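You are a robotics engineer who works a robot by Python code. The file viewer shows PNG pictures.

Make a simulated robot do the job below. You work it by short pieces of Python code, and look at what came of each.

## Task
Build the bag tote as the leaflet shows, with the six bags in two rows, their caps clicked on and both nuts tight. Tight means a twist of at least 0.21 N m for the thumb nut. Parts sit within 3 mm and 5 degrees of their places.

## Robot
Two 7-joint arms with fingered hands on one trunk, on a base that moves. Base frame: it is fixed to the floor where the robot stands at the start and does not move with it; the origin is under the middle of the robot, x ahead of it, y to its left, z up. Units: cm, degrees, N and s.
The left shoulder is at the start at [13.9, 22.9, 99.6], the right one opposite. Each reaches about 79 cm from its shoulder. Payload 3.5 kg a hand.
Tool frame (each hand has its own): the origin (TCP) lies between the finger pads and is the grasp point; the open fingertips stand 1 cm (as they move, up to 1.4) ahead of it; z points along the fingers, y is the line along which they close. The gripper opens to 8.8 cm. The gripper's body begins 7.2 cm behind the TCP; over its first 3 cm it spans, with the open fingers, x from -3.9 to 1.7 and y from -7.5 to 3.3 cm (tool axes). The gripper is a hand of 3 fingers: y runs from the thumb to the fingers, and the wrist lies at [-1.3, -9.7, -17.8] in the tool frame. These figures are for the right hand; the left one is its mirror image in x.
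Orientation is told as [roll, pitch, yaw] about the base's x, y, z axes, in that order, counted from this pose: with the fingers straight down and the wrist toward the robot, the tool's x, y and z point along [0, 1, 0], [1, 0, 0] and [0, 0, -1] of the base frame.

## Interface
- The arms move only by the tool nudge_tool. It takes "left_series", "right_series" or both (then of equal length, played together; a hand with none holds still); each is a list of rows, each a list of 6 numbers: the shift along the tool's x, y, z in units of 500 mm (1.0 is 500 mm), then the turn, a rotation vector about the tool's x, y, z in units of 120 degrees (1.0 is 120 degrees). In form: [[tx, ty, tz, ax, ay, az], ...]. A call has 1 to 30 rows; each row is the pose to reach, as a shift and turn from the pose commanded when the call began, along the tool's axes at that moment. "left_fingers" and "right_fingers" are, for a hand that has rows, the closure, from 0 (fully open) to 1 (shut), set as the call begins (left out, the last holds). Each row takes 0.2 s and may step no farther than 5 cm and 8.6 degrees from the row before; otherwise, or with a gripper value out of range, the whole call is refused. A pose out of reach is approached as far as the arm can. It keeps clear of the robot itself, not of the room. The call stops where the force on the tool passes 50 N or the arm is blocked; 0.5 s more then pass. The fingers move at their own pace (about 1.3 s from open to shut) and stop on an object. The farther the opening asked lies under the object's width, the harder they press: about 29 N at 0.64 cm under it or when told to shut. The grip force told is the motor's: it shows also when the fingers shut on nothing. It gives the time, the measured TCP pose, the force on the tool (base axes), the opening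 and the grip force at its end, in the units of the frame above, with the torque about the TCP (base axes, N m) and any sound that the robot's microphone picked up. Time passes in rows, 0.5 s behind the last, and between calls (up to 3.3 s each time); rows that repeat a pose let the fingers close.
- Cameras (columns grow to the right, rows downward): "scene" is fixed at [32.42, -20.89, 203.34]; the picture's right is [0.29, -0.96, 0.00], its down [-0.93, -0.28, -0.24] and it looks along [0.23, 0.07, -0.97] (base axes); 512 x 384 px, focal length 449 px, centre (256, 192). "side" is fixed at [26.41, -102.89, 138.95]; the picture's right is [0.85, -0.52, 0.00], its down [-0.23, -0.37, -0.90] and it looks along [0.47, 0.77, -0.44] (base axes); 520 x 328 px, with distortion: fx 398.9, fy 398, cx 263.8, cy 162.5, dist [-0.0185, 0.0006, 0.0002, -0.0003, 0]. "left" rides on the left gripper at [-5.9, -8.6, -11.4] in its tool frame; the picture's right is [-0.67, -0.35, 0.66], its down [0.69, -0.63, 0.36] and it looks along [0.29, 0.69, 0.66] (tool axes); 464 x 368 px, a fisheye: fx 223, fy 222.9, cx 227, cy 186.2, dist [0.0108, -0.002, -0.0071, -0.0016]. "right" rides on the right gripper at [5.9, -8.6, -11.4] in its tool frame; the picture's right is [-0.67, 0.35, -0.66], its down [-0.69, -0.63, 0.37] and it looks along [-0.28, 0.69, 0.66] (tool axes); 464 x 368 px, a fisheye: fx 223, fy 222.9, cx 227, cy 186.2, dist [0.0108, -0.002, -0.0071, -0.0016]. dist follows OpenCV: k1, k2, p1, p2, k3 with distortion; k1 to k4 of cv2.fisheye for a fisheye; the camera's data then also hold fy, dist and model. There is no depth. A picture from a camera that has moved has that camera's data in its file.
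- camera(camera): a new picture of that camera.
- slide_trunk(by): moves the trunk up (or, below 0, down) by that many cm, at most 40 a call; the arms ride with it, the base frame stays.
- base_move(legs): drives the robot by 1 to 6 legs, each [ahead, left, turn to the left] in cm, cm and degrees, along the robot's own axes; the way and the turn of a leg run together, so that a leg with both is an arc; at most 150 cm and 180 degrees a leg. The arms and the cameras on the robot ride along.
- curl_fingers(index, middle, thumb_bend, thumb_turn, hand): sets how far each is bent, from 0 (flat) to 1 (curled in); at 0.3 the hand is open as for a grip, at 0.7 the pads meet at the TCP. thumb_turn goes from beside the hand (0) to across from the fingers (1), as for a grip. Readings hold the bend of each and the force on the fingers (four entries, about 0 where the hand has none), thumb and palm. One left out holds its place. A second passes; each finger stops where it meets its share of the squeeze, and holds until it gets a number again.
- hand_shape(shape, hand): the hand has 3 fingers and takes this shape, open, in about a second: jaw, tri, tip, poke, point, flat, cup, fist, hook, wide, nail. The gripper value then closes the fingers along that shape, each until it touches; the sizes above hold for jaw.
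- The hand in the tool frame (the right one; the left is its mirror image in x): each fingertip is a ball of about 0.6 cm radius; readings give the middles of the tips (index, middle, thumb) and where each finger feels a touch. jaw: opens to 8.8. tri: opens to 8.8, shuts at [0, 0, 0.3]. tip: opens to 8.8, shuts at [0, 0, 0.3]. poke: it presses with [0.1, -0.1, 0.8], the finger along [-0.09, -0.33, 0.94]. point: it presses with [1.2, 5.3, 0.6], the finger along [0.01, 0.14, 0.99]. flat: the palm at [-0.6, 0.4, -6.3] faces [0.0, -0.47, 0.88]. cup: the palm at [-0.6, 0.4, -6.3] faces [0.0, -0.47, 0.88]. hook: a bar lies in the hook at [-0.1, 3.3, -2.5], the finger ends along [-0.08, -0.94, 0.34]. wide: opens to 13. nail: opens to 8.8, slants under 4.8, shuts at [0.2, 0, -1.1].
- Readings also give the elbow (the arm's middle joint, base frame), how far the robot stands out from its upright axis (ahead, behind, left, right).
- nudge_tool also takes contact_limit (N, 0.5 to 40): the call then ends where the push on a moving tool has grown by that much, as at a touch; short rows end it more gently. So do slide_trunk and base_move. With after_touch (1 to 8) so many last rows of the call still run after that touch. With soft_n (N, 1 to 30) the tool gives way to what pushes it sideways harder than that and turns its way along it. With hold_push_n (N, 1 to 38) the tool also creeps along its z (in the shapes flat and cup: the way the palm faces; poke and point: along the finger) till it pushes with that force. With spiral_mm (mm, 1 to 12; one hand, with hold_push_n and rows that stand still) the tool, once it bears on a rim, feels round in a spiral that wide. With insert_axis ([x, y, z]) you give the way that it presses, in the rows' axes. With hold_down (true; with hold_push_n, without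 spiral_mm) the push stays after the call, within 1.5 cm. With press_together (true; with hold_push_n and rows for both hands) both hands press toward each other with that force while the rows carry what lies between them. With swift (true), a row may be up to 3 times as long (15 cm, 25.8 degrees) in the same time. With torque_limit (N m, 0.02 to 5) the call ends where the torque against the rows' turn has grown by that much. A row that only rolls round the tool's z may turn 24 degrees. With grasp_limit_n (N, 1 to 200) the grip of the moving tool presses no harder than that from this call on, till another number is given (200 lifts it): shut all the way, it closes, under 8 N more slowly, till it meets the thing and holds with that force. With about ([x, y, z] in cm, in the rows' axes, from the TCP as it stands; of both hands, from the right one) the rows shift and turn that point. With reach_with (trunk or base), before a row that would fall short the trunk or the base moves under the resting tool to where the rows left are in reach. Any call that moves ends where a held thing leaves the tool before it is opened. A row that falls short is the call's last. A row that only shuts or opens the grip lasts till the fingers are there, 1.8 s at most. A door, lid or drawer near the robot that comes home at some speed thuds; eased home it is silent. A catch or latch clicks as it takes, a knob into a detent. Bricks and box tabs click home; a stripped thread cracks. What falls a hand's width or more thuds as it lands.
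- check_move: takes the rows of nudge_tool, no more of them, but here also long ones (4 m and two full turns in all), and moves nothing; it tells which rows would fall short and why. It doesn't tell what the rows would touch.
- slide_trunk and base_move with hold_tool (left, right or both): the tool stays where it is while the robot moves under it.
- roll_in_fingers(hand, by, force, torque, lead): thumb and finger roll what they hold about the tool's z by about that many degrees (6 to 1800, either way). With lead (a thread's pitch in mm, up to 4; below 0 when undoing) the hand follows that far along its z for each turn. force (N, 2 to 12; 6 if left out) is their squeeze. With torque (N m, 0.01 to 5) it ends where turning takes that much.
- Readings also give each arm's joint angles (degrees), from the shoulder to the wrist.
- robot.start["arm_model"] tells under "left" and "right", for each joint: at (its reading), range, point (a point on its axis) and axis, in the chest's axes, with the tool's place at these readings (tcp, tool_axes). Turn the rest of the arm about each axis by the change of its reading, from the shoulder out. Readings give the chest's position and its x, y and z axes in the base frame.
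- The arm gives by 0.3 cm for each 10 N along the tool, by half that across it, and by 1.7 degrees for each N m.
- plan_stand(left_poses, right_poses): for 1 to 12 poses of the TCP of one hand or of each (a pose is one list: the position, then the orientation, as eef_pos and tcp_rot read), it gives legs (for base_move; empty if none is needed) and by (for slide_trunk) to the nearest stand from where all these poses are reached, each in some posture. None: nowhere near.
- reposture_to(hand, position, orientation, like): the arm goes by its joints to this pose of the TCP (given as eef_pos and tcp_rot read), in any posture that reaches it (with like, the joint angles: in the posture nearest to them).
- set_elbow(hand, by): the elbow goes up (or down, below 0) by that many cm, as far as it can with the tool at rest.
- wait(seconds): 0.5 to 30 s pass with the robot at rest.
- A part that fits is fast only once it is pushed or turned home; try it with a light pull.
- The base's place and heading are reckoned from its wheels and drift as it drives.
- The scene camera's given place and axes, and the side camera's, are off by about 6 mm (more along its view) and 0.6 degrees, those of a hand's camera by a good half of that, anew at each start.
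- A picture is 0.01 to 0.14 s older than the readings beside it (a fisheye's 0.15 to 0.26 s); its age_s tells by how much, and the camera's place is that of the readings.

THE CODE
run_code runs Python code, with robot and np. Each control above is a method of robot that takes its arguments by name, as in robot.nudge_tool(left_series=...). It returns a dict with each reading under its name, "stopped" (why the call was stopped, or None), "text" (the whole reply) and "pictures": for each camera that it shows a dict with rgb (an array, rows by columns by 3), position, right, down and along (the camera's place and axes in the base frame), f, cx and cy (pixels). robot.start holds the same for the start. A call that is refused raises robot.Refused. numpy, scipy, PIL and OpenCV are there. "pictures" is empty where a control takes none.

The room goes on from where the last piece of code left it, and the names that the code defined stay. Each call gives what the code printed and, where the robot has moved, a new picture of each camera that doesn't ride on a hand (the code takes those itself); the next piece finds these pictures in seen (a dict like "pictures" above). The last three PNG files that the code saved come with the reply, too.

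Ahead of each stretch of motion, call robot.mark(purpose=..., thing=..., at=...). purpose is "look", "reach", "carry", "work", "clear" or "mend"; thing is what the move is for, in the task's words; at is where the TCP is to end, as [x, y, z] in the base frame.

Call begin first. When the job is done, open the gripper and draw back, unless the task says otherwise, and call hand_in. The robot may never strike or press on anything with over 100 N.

Request:
begin()

```text
The code runs in /workdir/runs/start0.
clock: 0.0
left_eef_pos: [52.63, 6.38, 117.94]
left_tcp_rot: [0.0, 0.1, 0.0]
left_ft_force: [0.1, -0.2, -0.3]
left_ft_torque: [-0.04, -0.01, -0.02]
left_width: 8.75
left_gripper_force: 0.0
left_shape: jaw
left_bend: [0.3, 0.3, 0.3, 0.97]
left_finger forces: [0.1, 0.1, 0.0, 0.0, 0.1, 0.0]
left_fingertips: [[-0.53, 4.88, 0.19], [0.8, 4.97, 0.24], [0.07, -5.0, 0.0]]
left_joint angles: [155.7, 53.9, -76.0, 80.4, 143.3, -127.0, 106.1]
left_elbow: [33.22, 31.06, 121.36]
right_eef_pos: [39.29, -40.86, 116.75]
right_tcp_rot: [0.1, 0.0, -0.1]
right_ft_force: [0.6, 0.8, 0.0]
right_ft_torque: [0.0, -0.02, 0.0]
right_width: 8.77
right_gripper_force: 0.1
right_shape: jaw
right_bend: [0.3, 0.3, 0.3, 0.97]
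right_finger forces: [0.0, 0.0, 0.1, 0.0, 0.1, 0.1]
right_fingertips: [[0.52, 4.84, 0.12], [-0.84, 4.99, 0.31], [-0.05, -5.05, 0.08]]
right_joint angles: [69.1, 137.1, -8.2, 93.0, 164.2, -110.7, 49.4]
right_elbow: [7.85, -46.49, 115.66]
trunk travel left (down, up): [-7.5, 38.0]
robot x, y, heading: [-0.01, 0.14, 0.0]
stands out: [59.0, 24.4, 37.6, 53.8]
chest position: [8.52, -0.08, 97.83]
chest axes: [[0.9284, 0.0004, -0.3716], [0.0, 1.0, 0.0011], [0.3716, -0.001, 0.9284]]
at 0 s; pictures: scene, side
```

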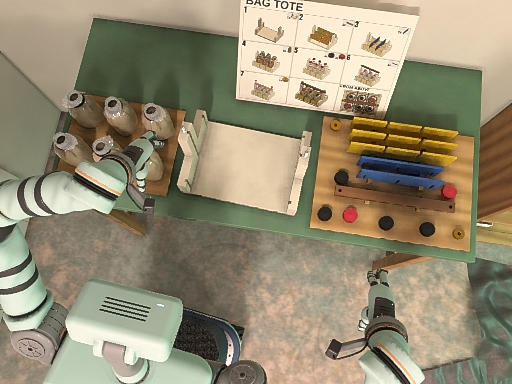

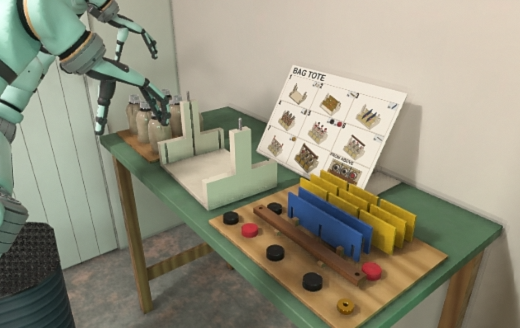

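```python
from PIL import Image
import cv2, json
print(robot.start.keys())
pics={}
for c in ['scene','side','left','right']:
    r=robot.camera(camera=c)
    p=r['pictures'][c]
    pics[c]=p
    print(c,{k:v for k,v in p.items() if k!='rgb'}, p['rgb'].shape)
def up(im,box,s,name):
    x0,y0,x1,y1=box
    c=cv2.resize(np.ascontiguousarray(im[y0:y1,x0:x1]),None,fx=s,fy=s,interpolation=cv2.INTER_CUBIC)
    Image.fromarray(c).save(name)
up(pics['scene']['rgb'],(225,0,425,130),6,'a.png')
up(pics['left']['rgb'],(0,0,464,368),2,'b.png')
up(pics['right']['rgb'],(0,0,464,368),2,'c.png')
print(robot.start['arm_model'])
```

```text
dict_keys(['stopped', 'text', 'clock', 'left_eef_pos', 'left_tcp_rot', 'left_ft_force', 'left_ft_torque', 'left_width', 'left_gripper_force', 'left_shape', 'left_bend', 'left_finger forces', 'left_fingertips', 'left_joint angles', 'left_elbow', 'right_eef_pos', 'right_tcp_rot', 'right_ft_force', 'right_ft_torque', 'right_width', 'right_gripper_force', 'right_shape', 'right_bend', 'right_finger forces', 'right_fingertips', 'right_joint angles', 'right_elbow', 'trunk travel left (down, up)', 'robot x, y, heading', 'stands out', 'chest position', 'chest axes', 'pictures', 'arm_model'])
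scene {'position': array([ 32.42, -20.89, 203.34]), 'right': array([ 0.2881, -0.9576,  0.    ]), 'down': array([-0.9302, -0.2799, -0.2373]), 'along': array([ 0.2273,  0.0684, -0.9714]), 'f': 449.4, 'cx': 256.0, 'cy': 192.0, 'age_s': 0.059} (384, 512, 3)
side {'position': array([  26.41, -102.89,  138.95]), 'right': array([ 0.855 , -0.5186,  0.    ]), 'down': array([-0.2265, -0.3734, -0.8996]), 'along': array([ 0.4665,  0.7691, -0.4368]), 'f': 398.9, 'cx': 263.8, 'cy': 162.5, 'fy': 398.0, 'dist': array([-0.0185,  0.0006,  0.0002, -0.0003,  0.    ]), 'model': 'radial', 'age_s': 0.112} (328, 520, 3)
left {'position': array([ 44.06,   0.62, 129.52]), 'right': array([-0.3478, -0.6698, -0.6562]), 'down': array([-0.6297,  0.6854, -0.3659]), 'along': array([ 0.6948,  0.2859, -0.66  ]), 'f': 223.0, 'cx': 227.0, 'cy': 186.2, 'fy': 222.9, 'dist': array([ 0.0108, -0.002 , -0.0071, -0.0016]), 'model': 'fisheye', 'age_s': 0.239} (368, 464, 3)
right {'position': array([ 30.67, -35.03, 128.07]), 'right': array([ 0.3482, -0.6704,  0.6551]), 'down': array([-0.6308, -0.6846, -0.3653]), 'along': array([ 0.6934, -0.2861, -0.6613]), 'f': 223.0, 'cx': 227.0, 'cy': 186.2, 'fy': 222.9, 'dist': array([ 0.0108, -0.002 , -0.0071, -0.0016]), 'model': 'fisheye', 'age_s': 0.18} (368, 464, 3)
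{'left': {'at': [155.65, 53.92, -76.01, 80.42, 143.28, -127.04, 106.13], 'range': [[-66.0, 170.0], [-23.0, 147.0], [-147.0, 147.0], [2.0, 144.0], [-164.0, 164.0], [-164.0, 164.0], [-172.0, 172.0]], 'point': [[3.6, 17.41, 0.0], [4.41, 23.02, 3.63], [7.37, 26.24, 11.54], [14.31, 31.07, 31.06], [15.89, 24.7, 38.06], [17.28, 8.06, 48.01], [22.0, 8.05, 45.17]], 'axis': [[0.0008, -0.9556, -0.2946], [-0.9126, -0.1211, 0.3905], [-0.3272, -0.3563, -0.8752], [0.9448, -0.1064, -0.3099], [-0.0715, 0.8561, -0.5119], [-0.8571, 0.2402, -0.4558], [-0.8572, 0.001, 0.515]], 'slides': [False, False, False, False, False, False, False], 'tcp': [32.93, 6.77, 35.15], 'tool_axes': [[0.0003, 1.0, -0.0014], [0.9272, 0.0002, 0.3746], [0.3746, -0.0014, -0.9272]]}, 'right': {'at': [69.14, 137.09, -8.15, 93.02, 164.23, -110.68, 49.43], 'range': [[-66.0, 170.0], [-23.0, 147.0], [-147.0, 147.0], [2.0, 144.0], [-164.0, 164.0], [-164.0, 164.0], [-172.0, 172.0]], 'point': [[3.59, -17.2, 0.03], [5.44, -23.56, 1.27], [1.22, -30.56, 5.11], [-7.31, -46.34, 16.56], [-4.12, -46.4, 25.61], [5.37, -41.85, 41.95], [10.08, -41.86, 39.12]], 'axis': [[-0.0015, -0.955, 0.2965], [-0.3528, -0.2769, -0.8938], [-0.4678, -0.7751, 0.4248], [-0.7522, 0.6015, 0.2691], [0.4881, 0.2341, 0.8408], [0.7667, -0.5639, 0.3068], [0.8573, -0.0013, -0.5148]], 'slides': [False, False, False, False, False, False, False], 'tcp': [21.02, -40.61, 29.1], 'tool_axes': [[0.0012, 1.0, -0.0005], [0.9271, -0.0009, 0.3749], [0.3749, -0.0009, -0.9271]]}}
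at 0 s; pictures: a.png, b.png, c.png
```

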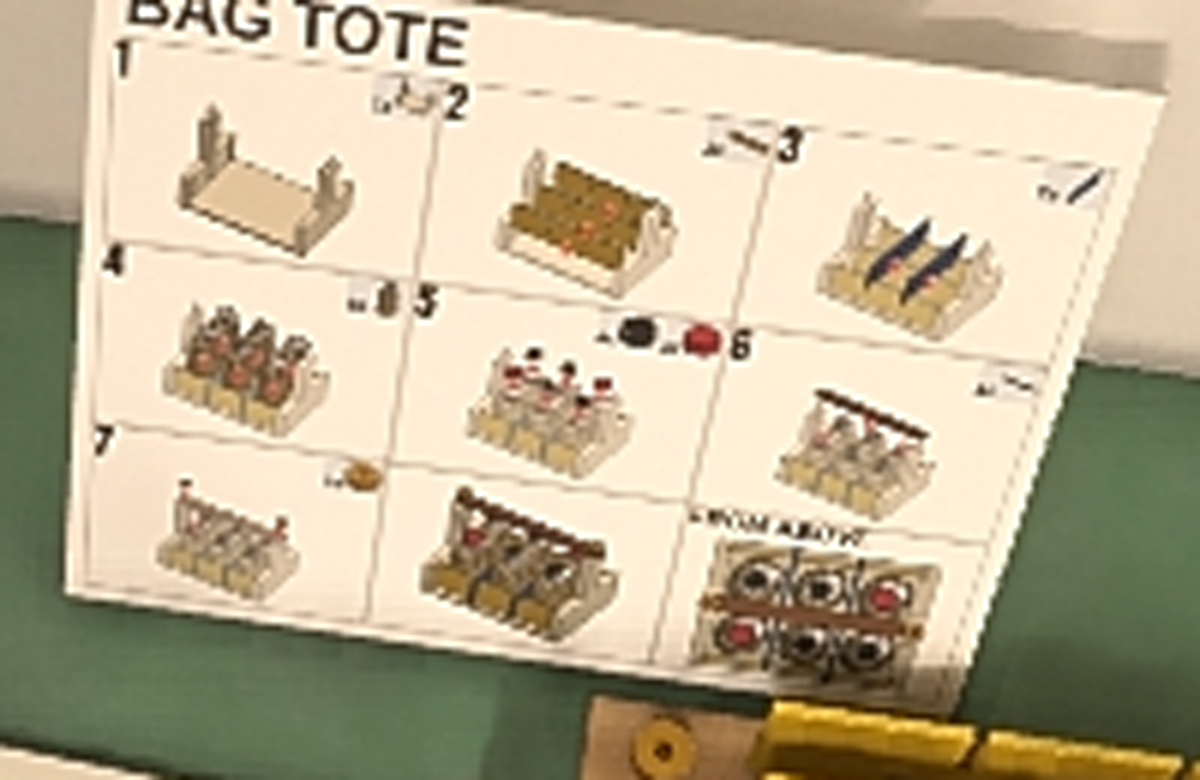

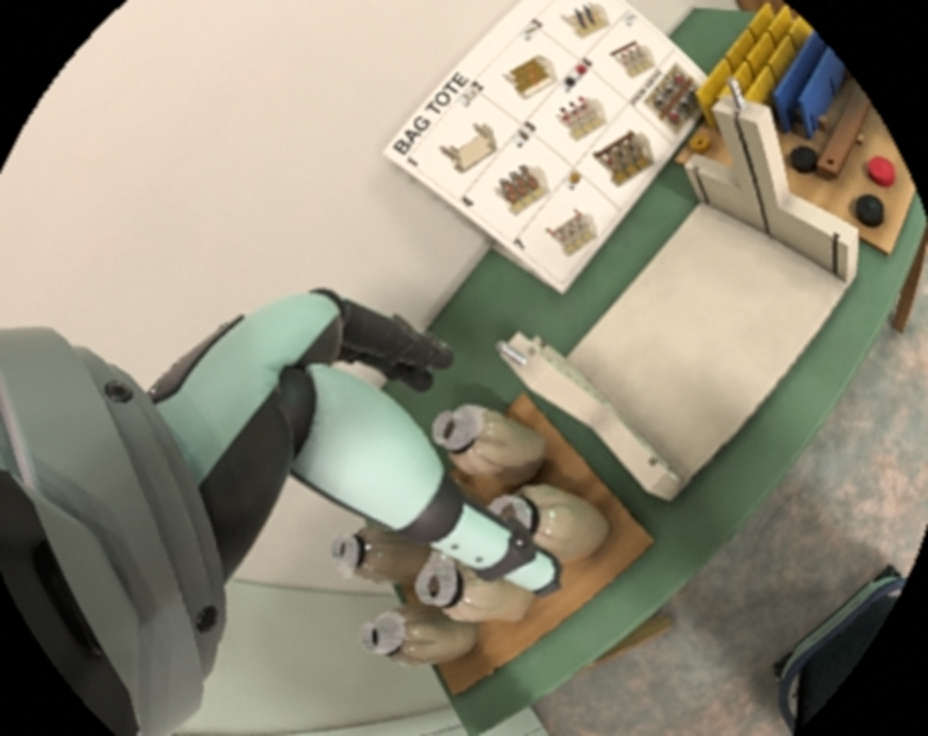

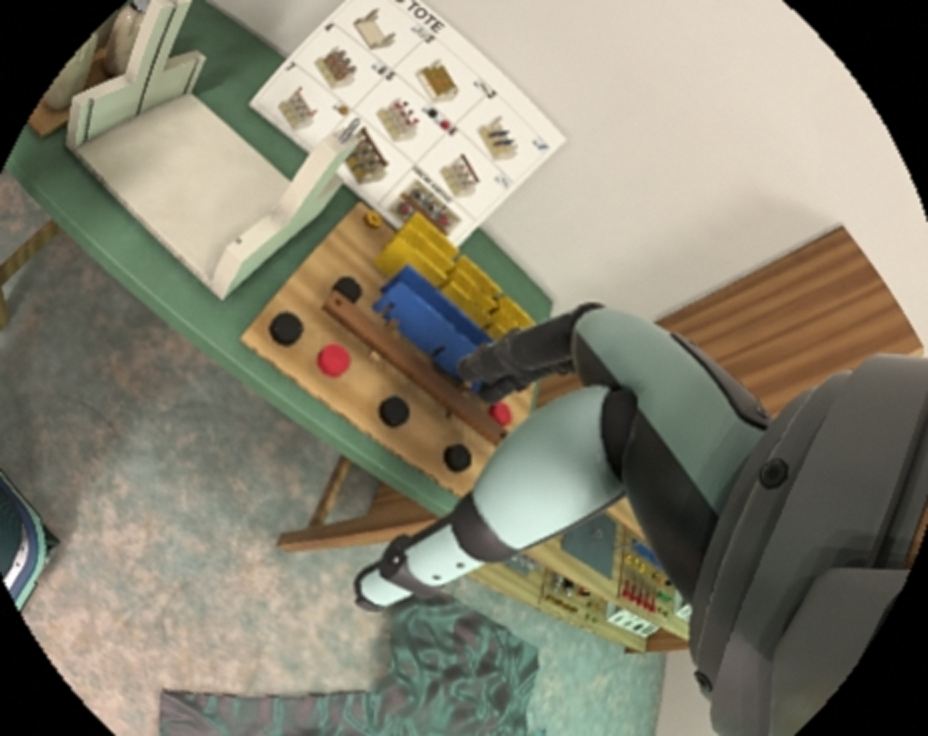

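```python
def up(im,box,s,name,grid=None):
    x0,y0,x1,y1=box
    c=cv2.resize(np.ascontiguousarray(im[y0:y1,x0:x1]),None,fx=s,fy=s,interpolation=cv2.INTER_CUBIC)
    if grid:
        for x in range((x0//grid+1)*grid,x1,grid):
            X=int((x-x0+0.5)*s); cv2.line(c,(X,0),(X,8),(0,255,255),1); cv2.putText(c,str(x),(X-12,20),cv2.FONT_HERSHEY_SIMPLEX,0.4,(0,255,255),1)
        for y in range((y0//grid+1)*grid,y1,grid):
            Y=int((y-y0+0.5)*s); cv2.line(c,(0,Y),(8,Y),(0,255,255),1); cv2.putText(c,str(y),(10,Y+4),cv2.FONT_HERSHEY_SIMPLEX,0.4,(0,255,255),1)
    Image.fromarray(c).save(name)
up(pics['scene']['rgb'],(300,100,490,260),7,'a.png',10)
up(pics['side']['rgb'],(190,150,460,328),5,'b.png',10)
up(pics['side']['rgb'],(245,55,415,200),8,'c.png',10)
```

```text
at 0 s; pictures: a.png, b.png, c.png
```

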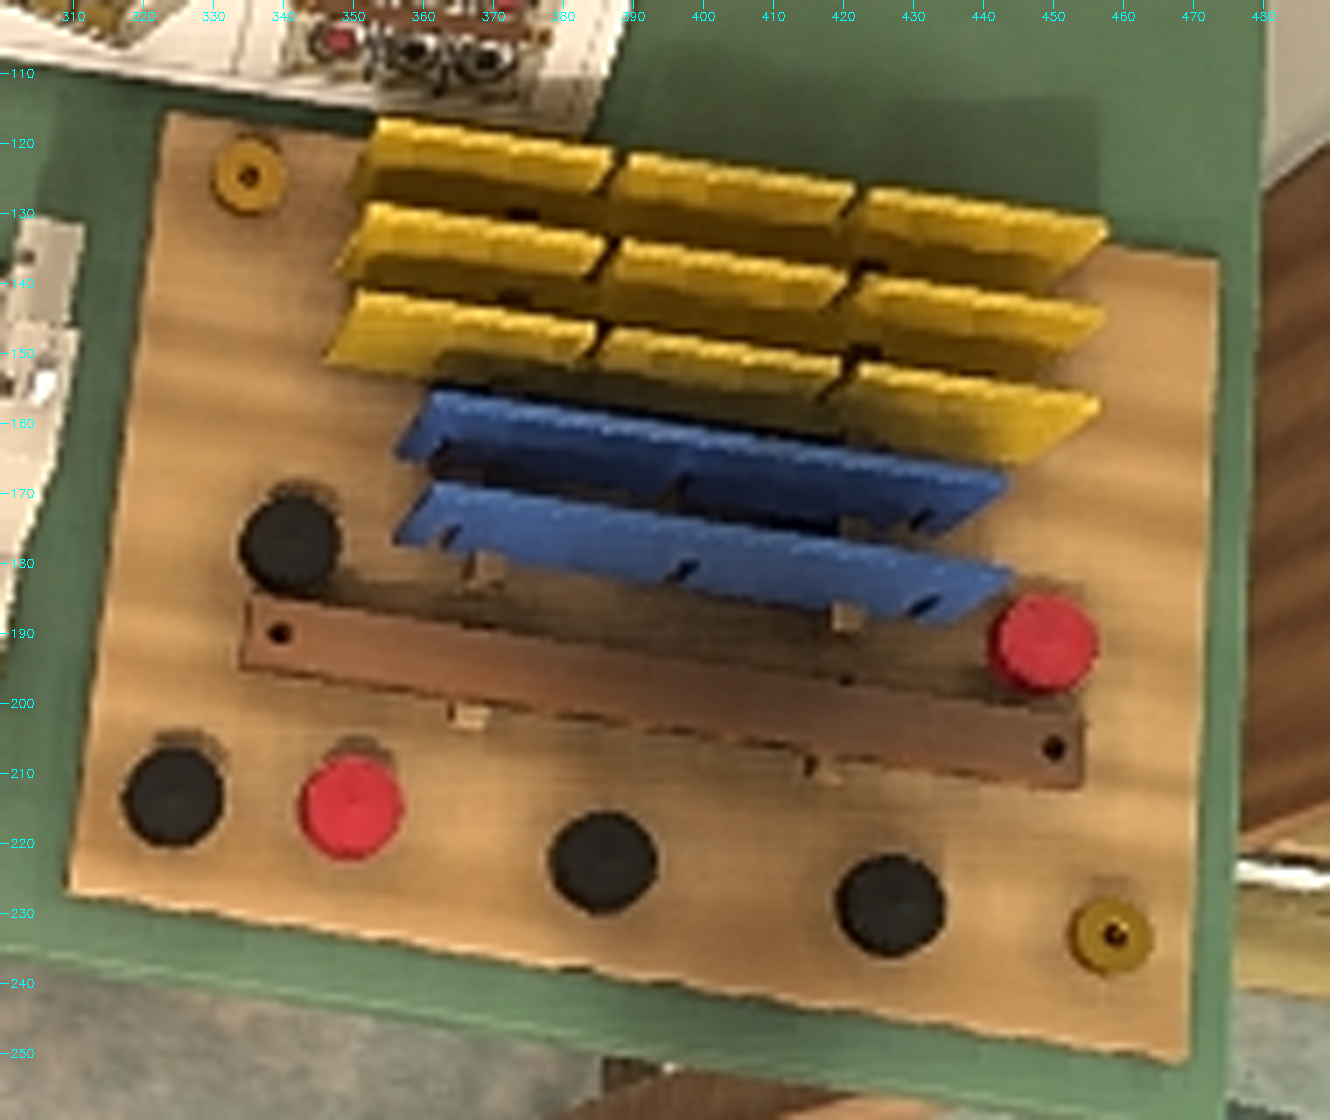

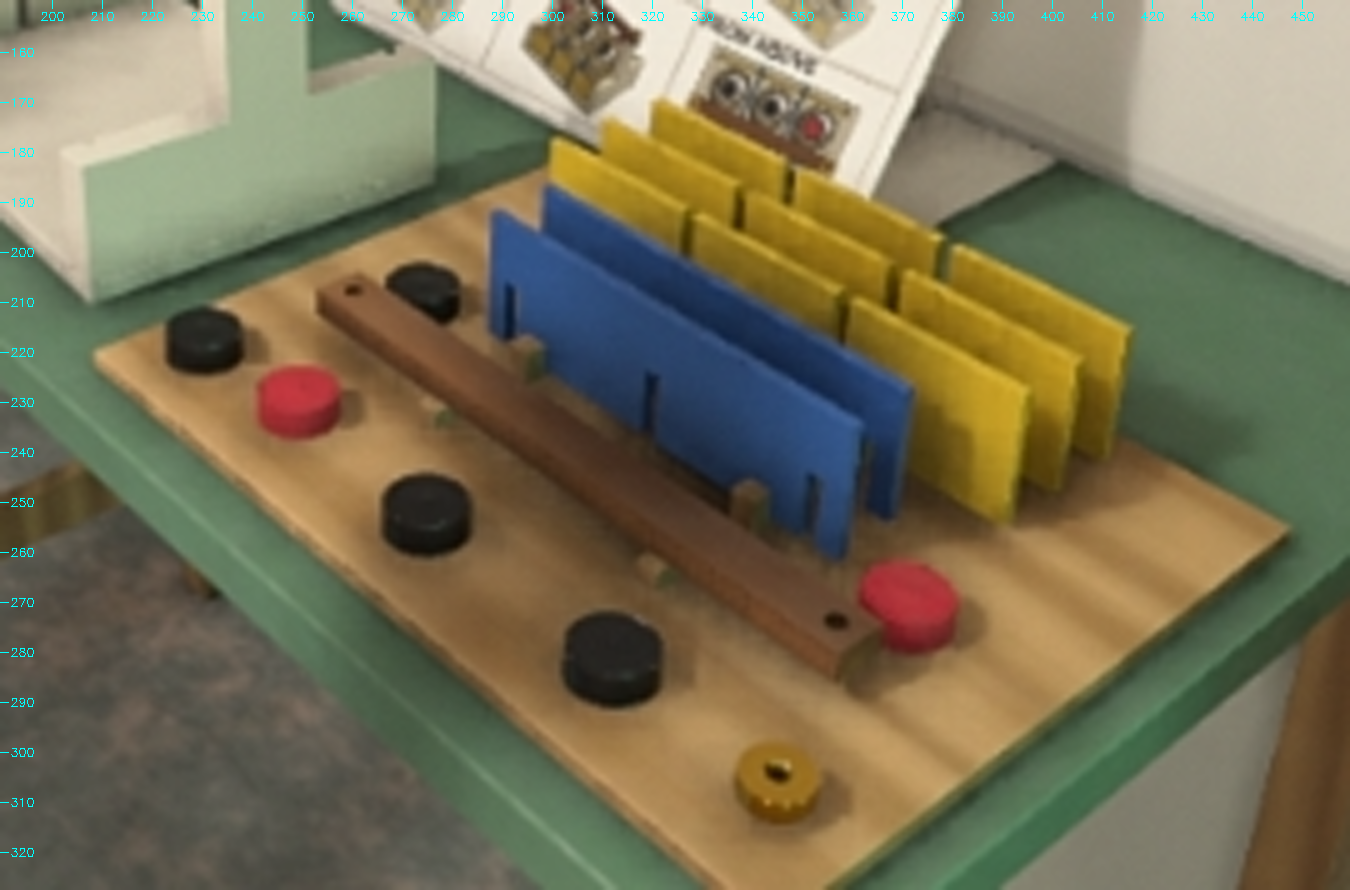

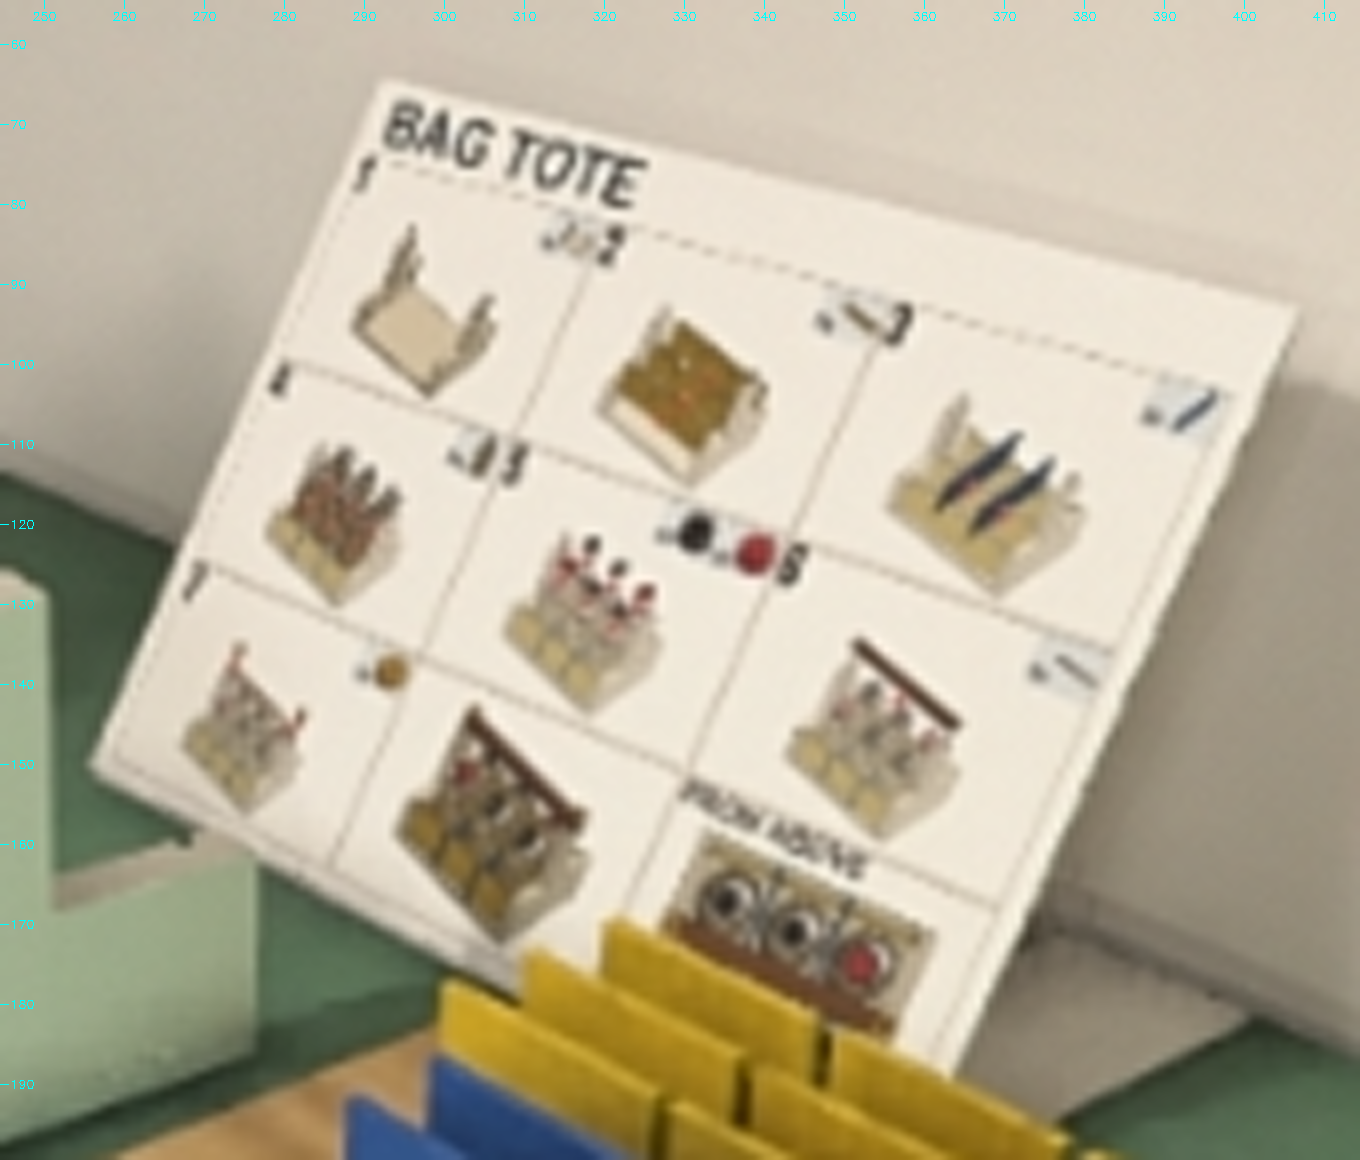

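```python
def avgpic(c,n=6):
    ps=[robot.camera(camera=c)['pictures'][c] for i in range(n)]
    p=dict(ps[-1]); p['rgb']=np.clip(np.mean([q['rgb'].astype(float) for q in ps],0)+0.5,0,255).astype(np.uint8)
    return p
P0={c:avgpic(c) for c in ['scene','side','left','right']}
up(P0['scene']['rgb'],(165,95,325,225),8,'a.png',10)
up(P0['side']['rgb'],(145,80,290,220),8,'b.png',10)
up(P0['scene']['rgb'],(40,80,200,210),8,'c.png',10)
```

```text
at 0 s; pictures: a.png, b.png, c.png
```

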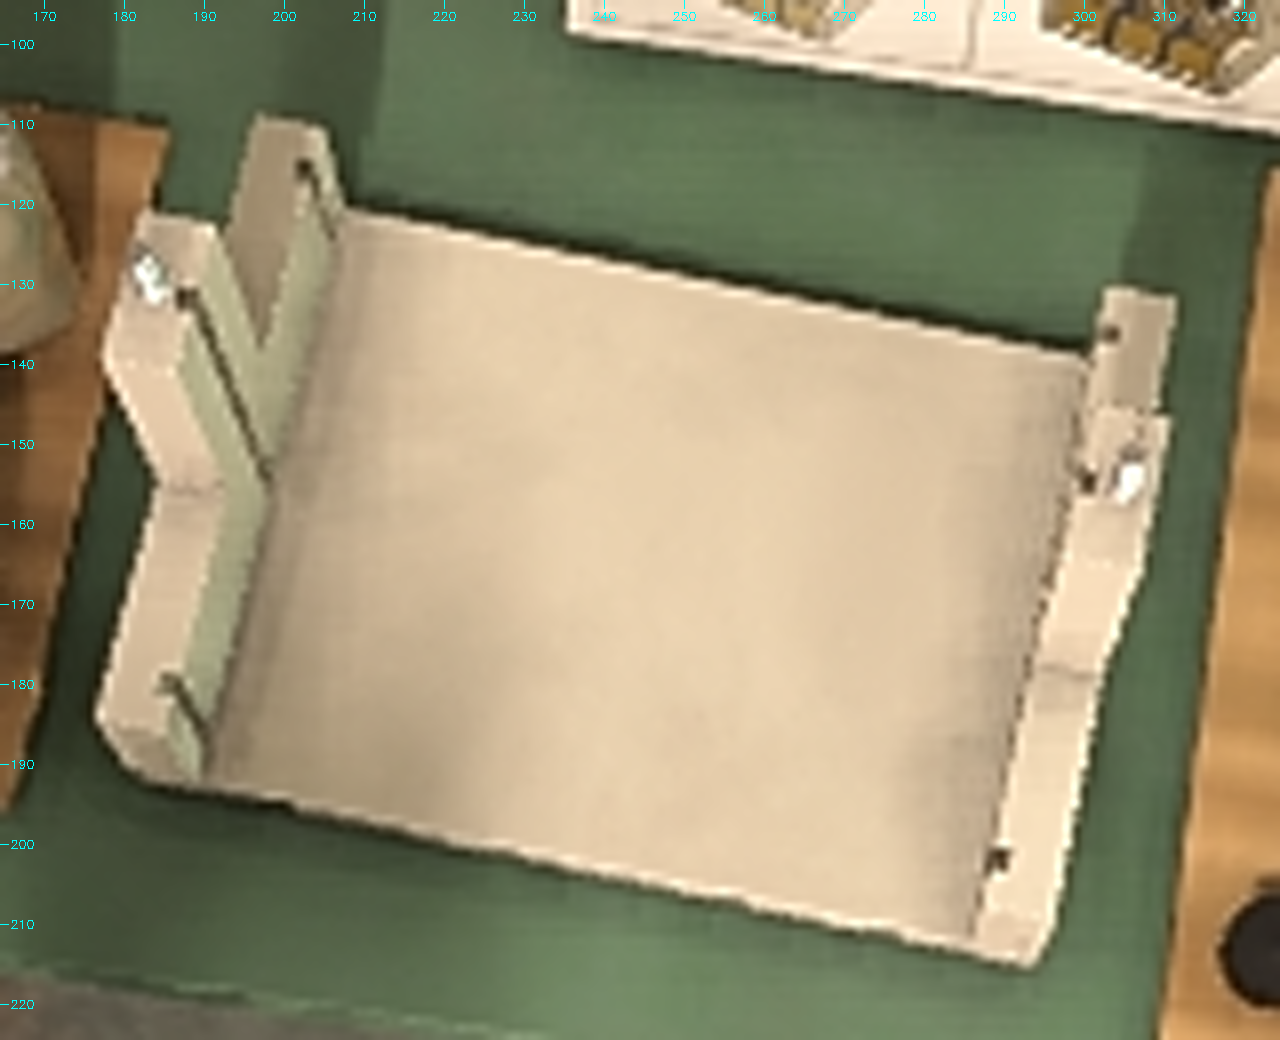

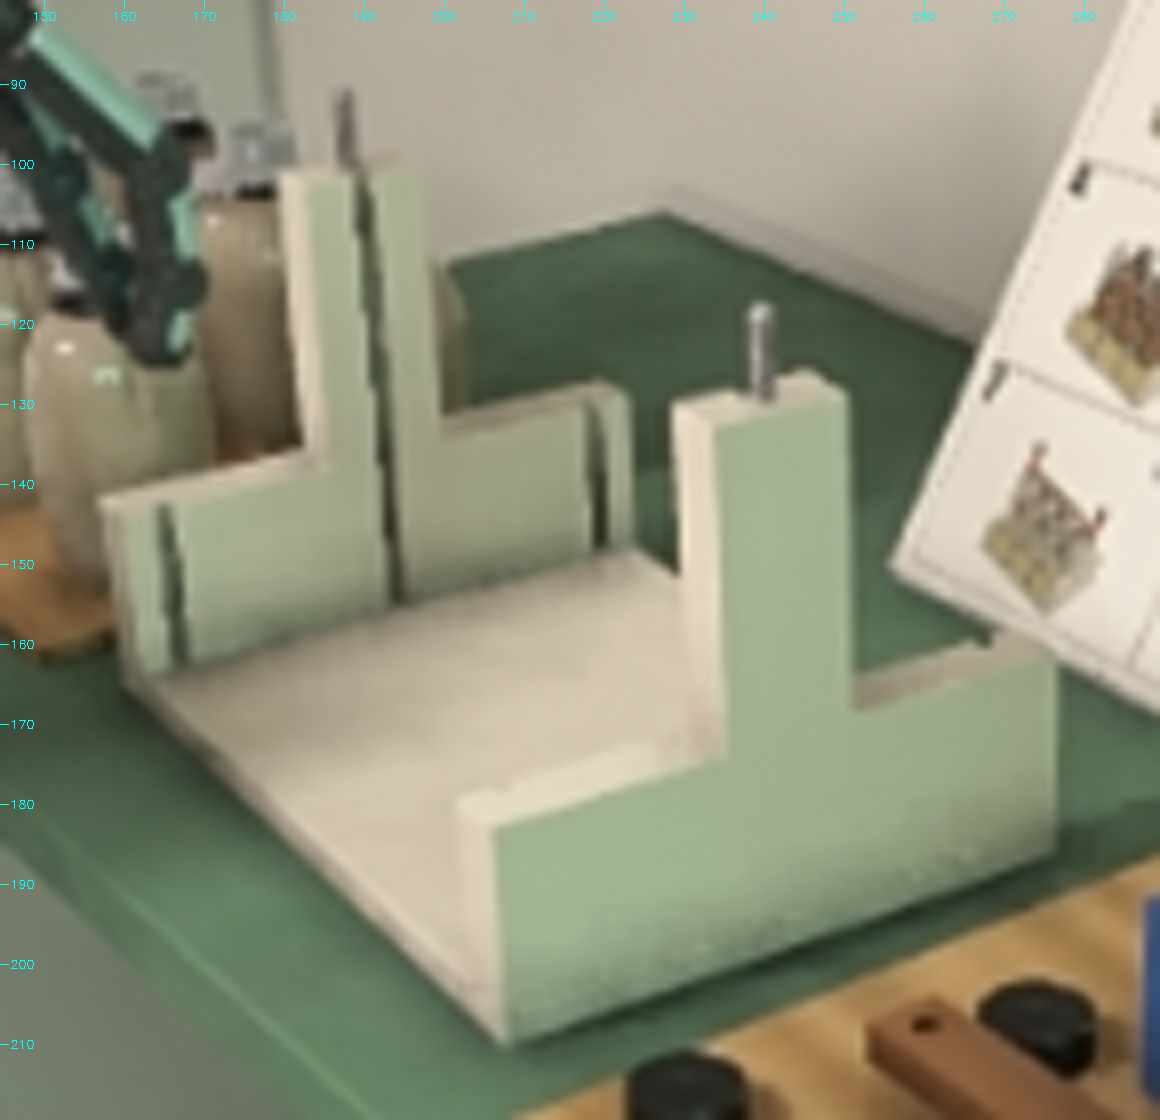

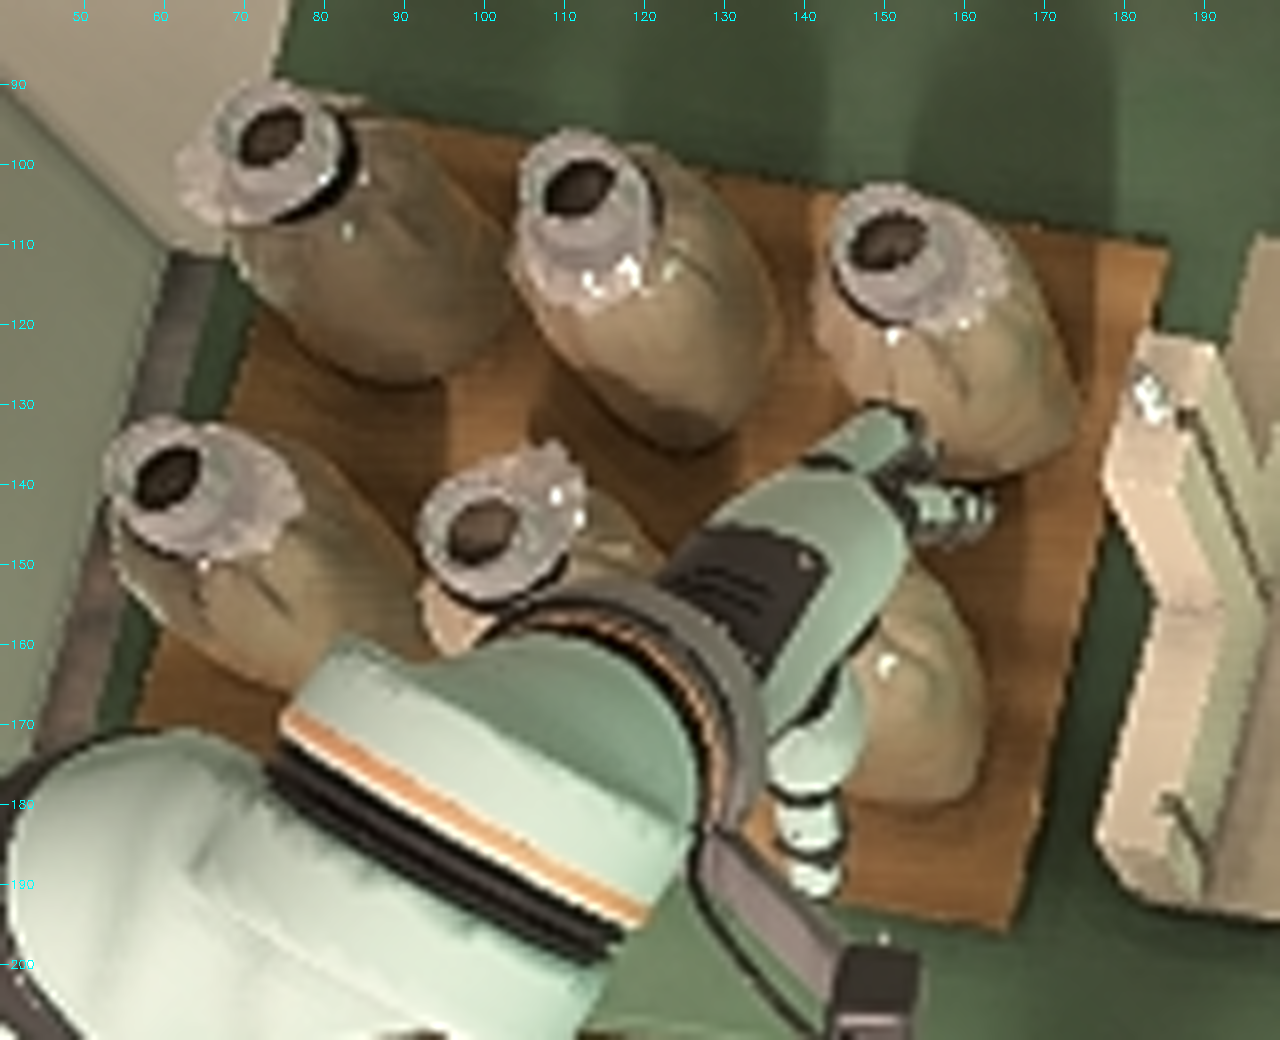

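```python
from scipy.spatial.transform import Rotation as Rot
from scipy.optimize import least_squares
def camR(p): return np.array([p['right'],p['down'],p['along']]).T
def proj(p,X):
    X=np.atleast_2d(np.array(X,float))
    Q=(X-p['position'])@camR(p)
    f=p['f']; fy=p.get('fy',f); m=p.get('model')
    if m=='fisheye':
        r=np.hypot(Q[:,0],Q[:,1]); th=np.arctan2(r,Q[:,2]); k=p['dist']
        td=th*(1+k[0]*th**2+k[1]*th**4+k[2]*th**6+k[3]*th**8)
        s=td/np.maximum(r,1e-9); x=Q[:,0]*s; y=Q[:,1]*s
    else:
        x=Q[:,0]/Q[:,2]; y=Q[:,1]/Q[:,2]
        if m=='radial':
            k1,k2,p1,p2,k3=p['dist']; r2=x*x+y*y; g=1+k1*r2+k2*r2**2+k3*r2**3
            x,y=x*g+2*p1*x*y+p2*(r2+2*x*x), y*g+p1*(r2+2*y*y)+2*p2*x*y
    return np.c_[f*x+p['cx'],fy*y+p['cy']]
def ray(p,uv):
    u,v=uv; f=p['f']; fy=p.get('fy',f); m=p.get('model')
    x=(u-p['cx'])/f; y=(v-p['cy'])/fy
    if m=='fisheye':
        td=np.hypot(x,y); th=td; k=p['dist']
        for i in range(20): th=td/(1+k[0]*th**2+k[1]*th**4+k[2]*th**6+k[3]*th**8)
        d=np.array([x/td*np.sin(th),y/td*np.sin(th),np.cos(th)])
    else:
        if m=='radial':
            k1,k2,p1,p2,k3=p['dist']; x0,y0=x,y
            for i in range(10):
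                r2=x*x+y*y; g=1+k1*r2+k2*r2**2+k3*r2**3
                x,y=(x0-(2*p1*x*y+p2*(r2+2*x*x)))/g,(y0-(p1*(r2+2*y*y)+2*p2*x*y))/g
        d=np.array([x,y,1.0])
    d=camR(p)@d
    return d/np.linalg.norm(d)
def onz(p,uv,z):
    d=ray(p,uv); return p['position']+d*(z-p['position'][2])/d[2]
def tri(obs):
    A=np.zeros((3,3)); b=np.zeros(3)
    for p,uv in obs:
        d=ray(p,uv); M=np.eye(3)-np.outer(d,d); A+=M; b+=M@p['position']
    X=np.linalg.solve(A,b)
    return X,[np.round(proj(p,X)[0]-uv,1).tolist() for p,uv in obs]
np.set_printoptions(precision=2,suppress=True,linewidth=160)
def Z(x0,y0,s): return lambda X,Y:(X/s+x0-0.5,Y/s+y0-0.5)
sA=Z(300,100,7); dA=Z(190,150,5); sB=Z(165,95,8); dB=Z(145,80,8)
pts={
'holeL':(sA(280,633),dA(353,290)),'holeR':(sA(1054,748),dA(836,621)),
'nutR':(sA(1115,935),dA(777,771)),
'capk1':(sA(175,795),dA(205,327)),'capr1':(sA(352,806),dA(299,388)),'capk2':(sA(605,861),dA(427,500)),'capk3':(sA(892,904),dA(613,643)),'capr2':(sA(1046,642),dA(911,589)),'capk4':(sA(292,543),dA(424,281)),
'trayFL':(sA(68,890),dA(94,354)),'trayBR':(sA(1219,262),dA(1290,528)),
'y3L':(sA(378,120),dA(655,100)),'y3R':(sA(1108,228),dA(1133,328)),
'y2L':(sA(368,205),dA(606,120)),'y2R':(sA(1104,315),dA(1081,357)),
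'y1L':(sA(357,292),dA(554,140)),'y1R':(sA(1100,404),dA(1028,390)),
'b2L':(sA(433,392),dA(546,186)),'b2R':(sA(1008,480),dA(913,388)),
'b1L':(sA(435,483),dA(494,210)),'b1R':(sA(1013,573),dA(862,423)),
'studL':(sB(142,255),dB(345,92)),'studR':(sB(1133,455),dB(762,308)),
'gLf':(sB(168,682),dB(165,505)),'gLm':(sB(187,296),dB(360,175)),'gLb':(sB(304,167),dB(592,398)),'gRb':(sB(1110,334),dB(982,642)),
'cornFR':(sB(1036,966),dB(508,1047)),'floorBL':(sB(348,208),dB(634,550)),
}
W={}
for k,(a,b) in pts.items():
    X,e=tri([(P0['scene'],a),(P0['side'],b)]); W[k]=X; print(k,X,e)
up(P0['left']['rgb'],(230,0,464,260),5,'a.png',10)
up(P0['right']['rgb'],(20,0,290,250),5,'b.png',10)
up(P0['left']['rgb'],(150,180,340,360),6,'c.png',10)
```

```text
holeL [ 66.73 -33.9   88.14] [[1.0, -1.5], [-1.8, 0.8]]
holeR [ 70.6  -62.73  88.07] [[0.8, -0.8], [-1.4, 0.6]]
nutR [ 64.5  -66.56  87.14] [[0.6, -0.7], [-1.2, 0.6]]
capk1 [ 59.87 -31.77  87.18] [[1.1, -1.8], [-2.2, 0.8]]
capr1 [ 61.32 -38.25  87.13] [[1.0, -1.5], [-2.0, 0.8]]
capk2 [ 61.98 -47.83  87.11] [[1.0, -1.4], [-2.0, 0.8]]
capk3 [ 63.44 -58.47  87.05] [[1.0, -1.2], [-2.0, 0.8]]
capr2 [ 75.04 -62.1   87.08] [[1.2, -1.2], [-2.0, 0.9]]
capk4 [ 70.74 -33.64  87.13] [[1.3, -1.8], [-2.3, 0.9]]
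trayFL [ 55.47 -28.93  85.61] [[0.9, -1.6], [-2.0, 0.7]]
trayBR [ 92.92 -66.31  85.41] [[1.0, -0.8], [-1.6, 0.7]]
y3L [ 85.96 -32.09  92.36] [[1.1, -1.3], [-1.5, 0.7]]
y3R [ 89.54 -59.42  92.54] [[1.4, -1.2], [-2.0, 0.9]]
y2L [ 82.49 -32.54  92.34] [[1.0, -1.2], [-1.5, 0.7]]
y2R [ 85.97 -59.83  92.63] [[1.2, -1.0], [-1.7, 0.8]]
y1L [ 78.98 -32.96  92.37] [[0.9, -1.2], [-1.4, 0.7]]
y1R [ 82.45 -60.3   92.61] [[1.0, -0.9], [-1.5, 0.7]]
b2L [ 75.92 -36.58  92.41] [[0.9, -1.1], [-1.4, 0.6]]
b2R [ 78.7  -57.68  92.47] [[1.1, -1.1], [-1.8, 0.8]]
b1L [ 72.41 -37.42  92.6 ] [[0.7, -1.0], [-1.2, 0.5]]
b1R [ 75.19 -58.48  92.61] [[1.1, -1.1], [-1.7, 0.8]]
studL [ 65.79   6.44 106.69] [[1.8, -2.9], [-2.5, 0.8]]
studR [ 67.91 -22.41 106.72] [[1.4, -2.0], [-2.1, 0.9]]
gLf [56.94  4.89 92.8 ] [[1.4, -2.6], [-2.5, 0.7]]
gLm [ 65.86   5.59 103.77] [[1.5, -2.6], [-2.3, 0.8]]
gLb [74.91  6.23 92.91] [[1.6, -2.5], [-2.3, 0.8]]
gRb [ 76.72 -20.79  92.79] [[1.2, -1.7], [-1.8, 0.8]]
cornFR [ 57.4  -24.27  85.15] [[1.0, -1.7], [-2.0, 0.7]]
floorBL [76.39  5.98 86.08] [[1.3, -2.1], [-2.0, 0.8]]
at 0 s; pictures: a.png, b.png, c.png
```

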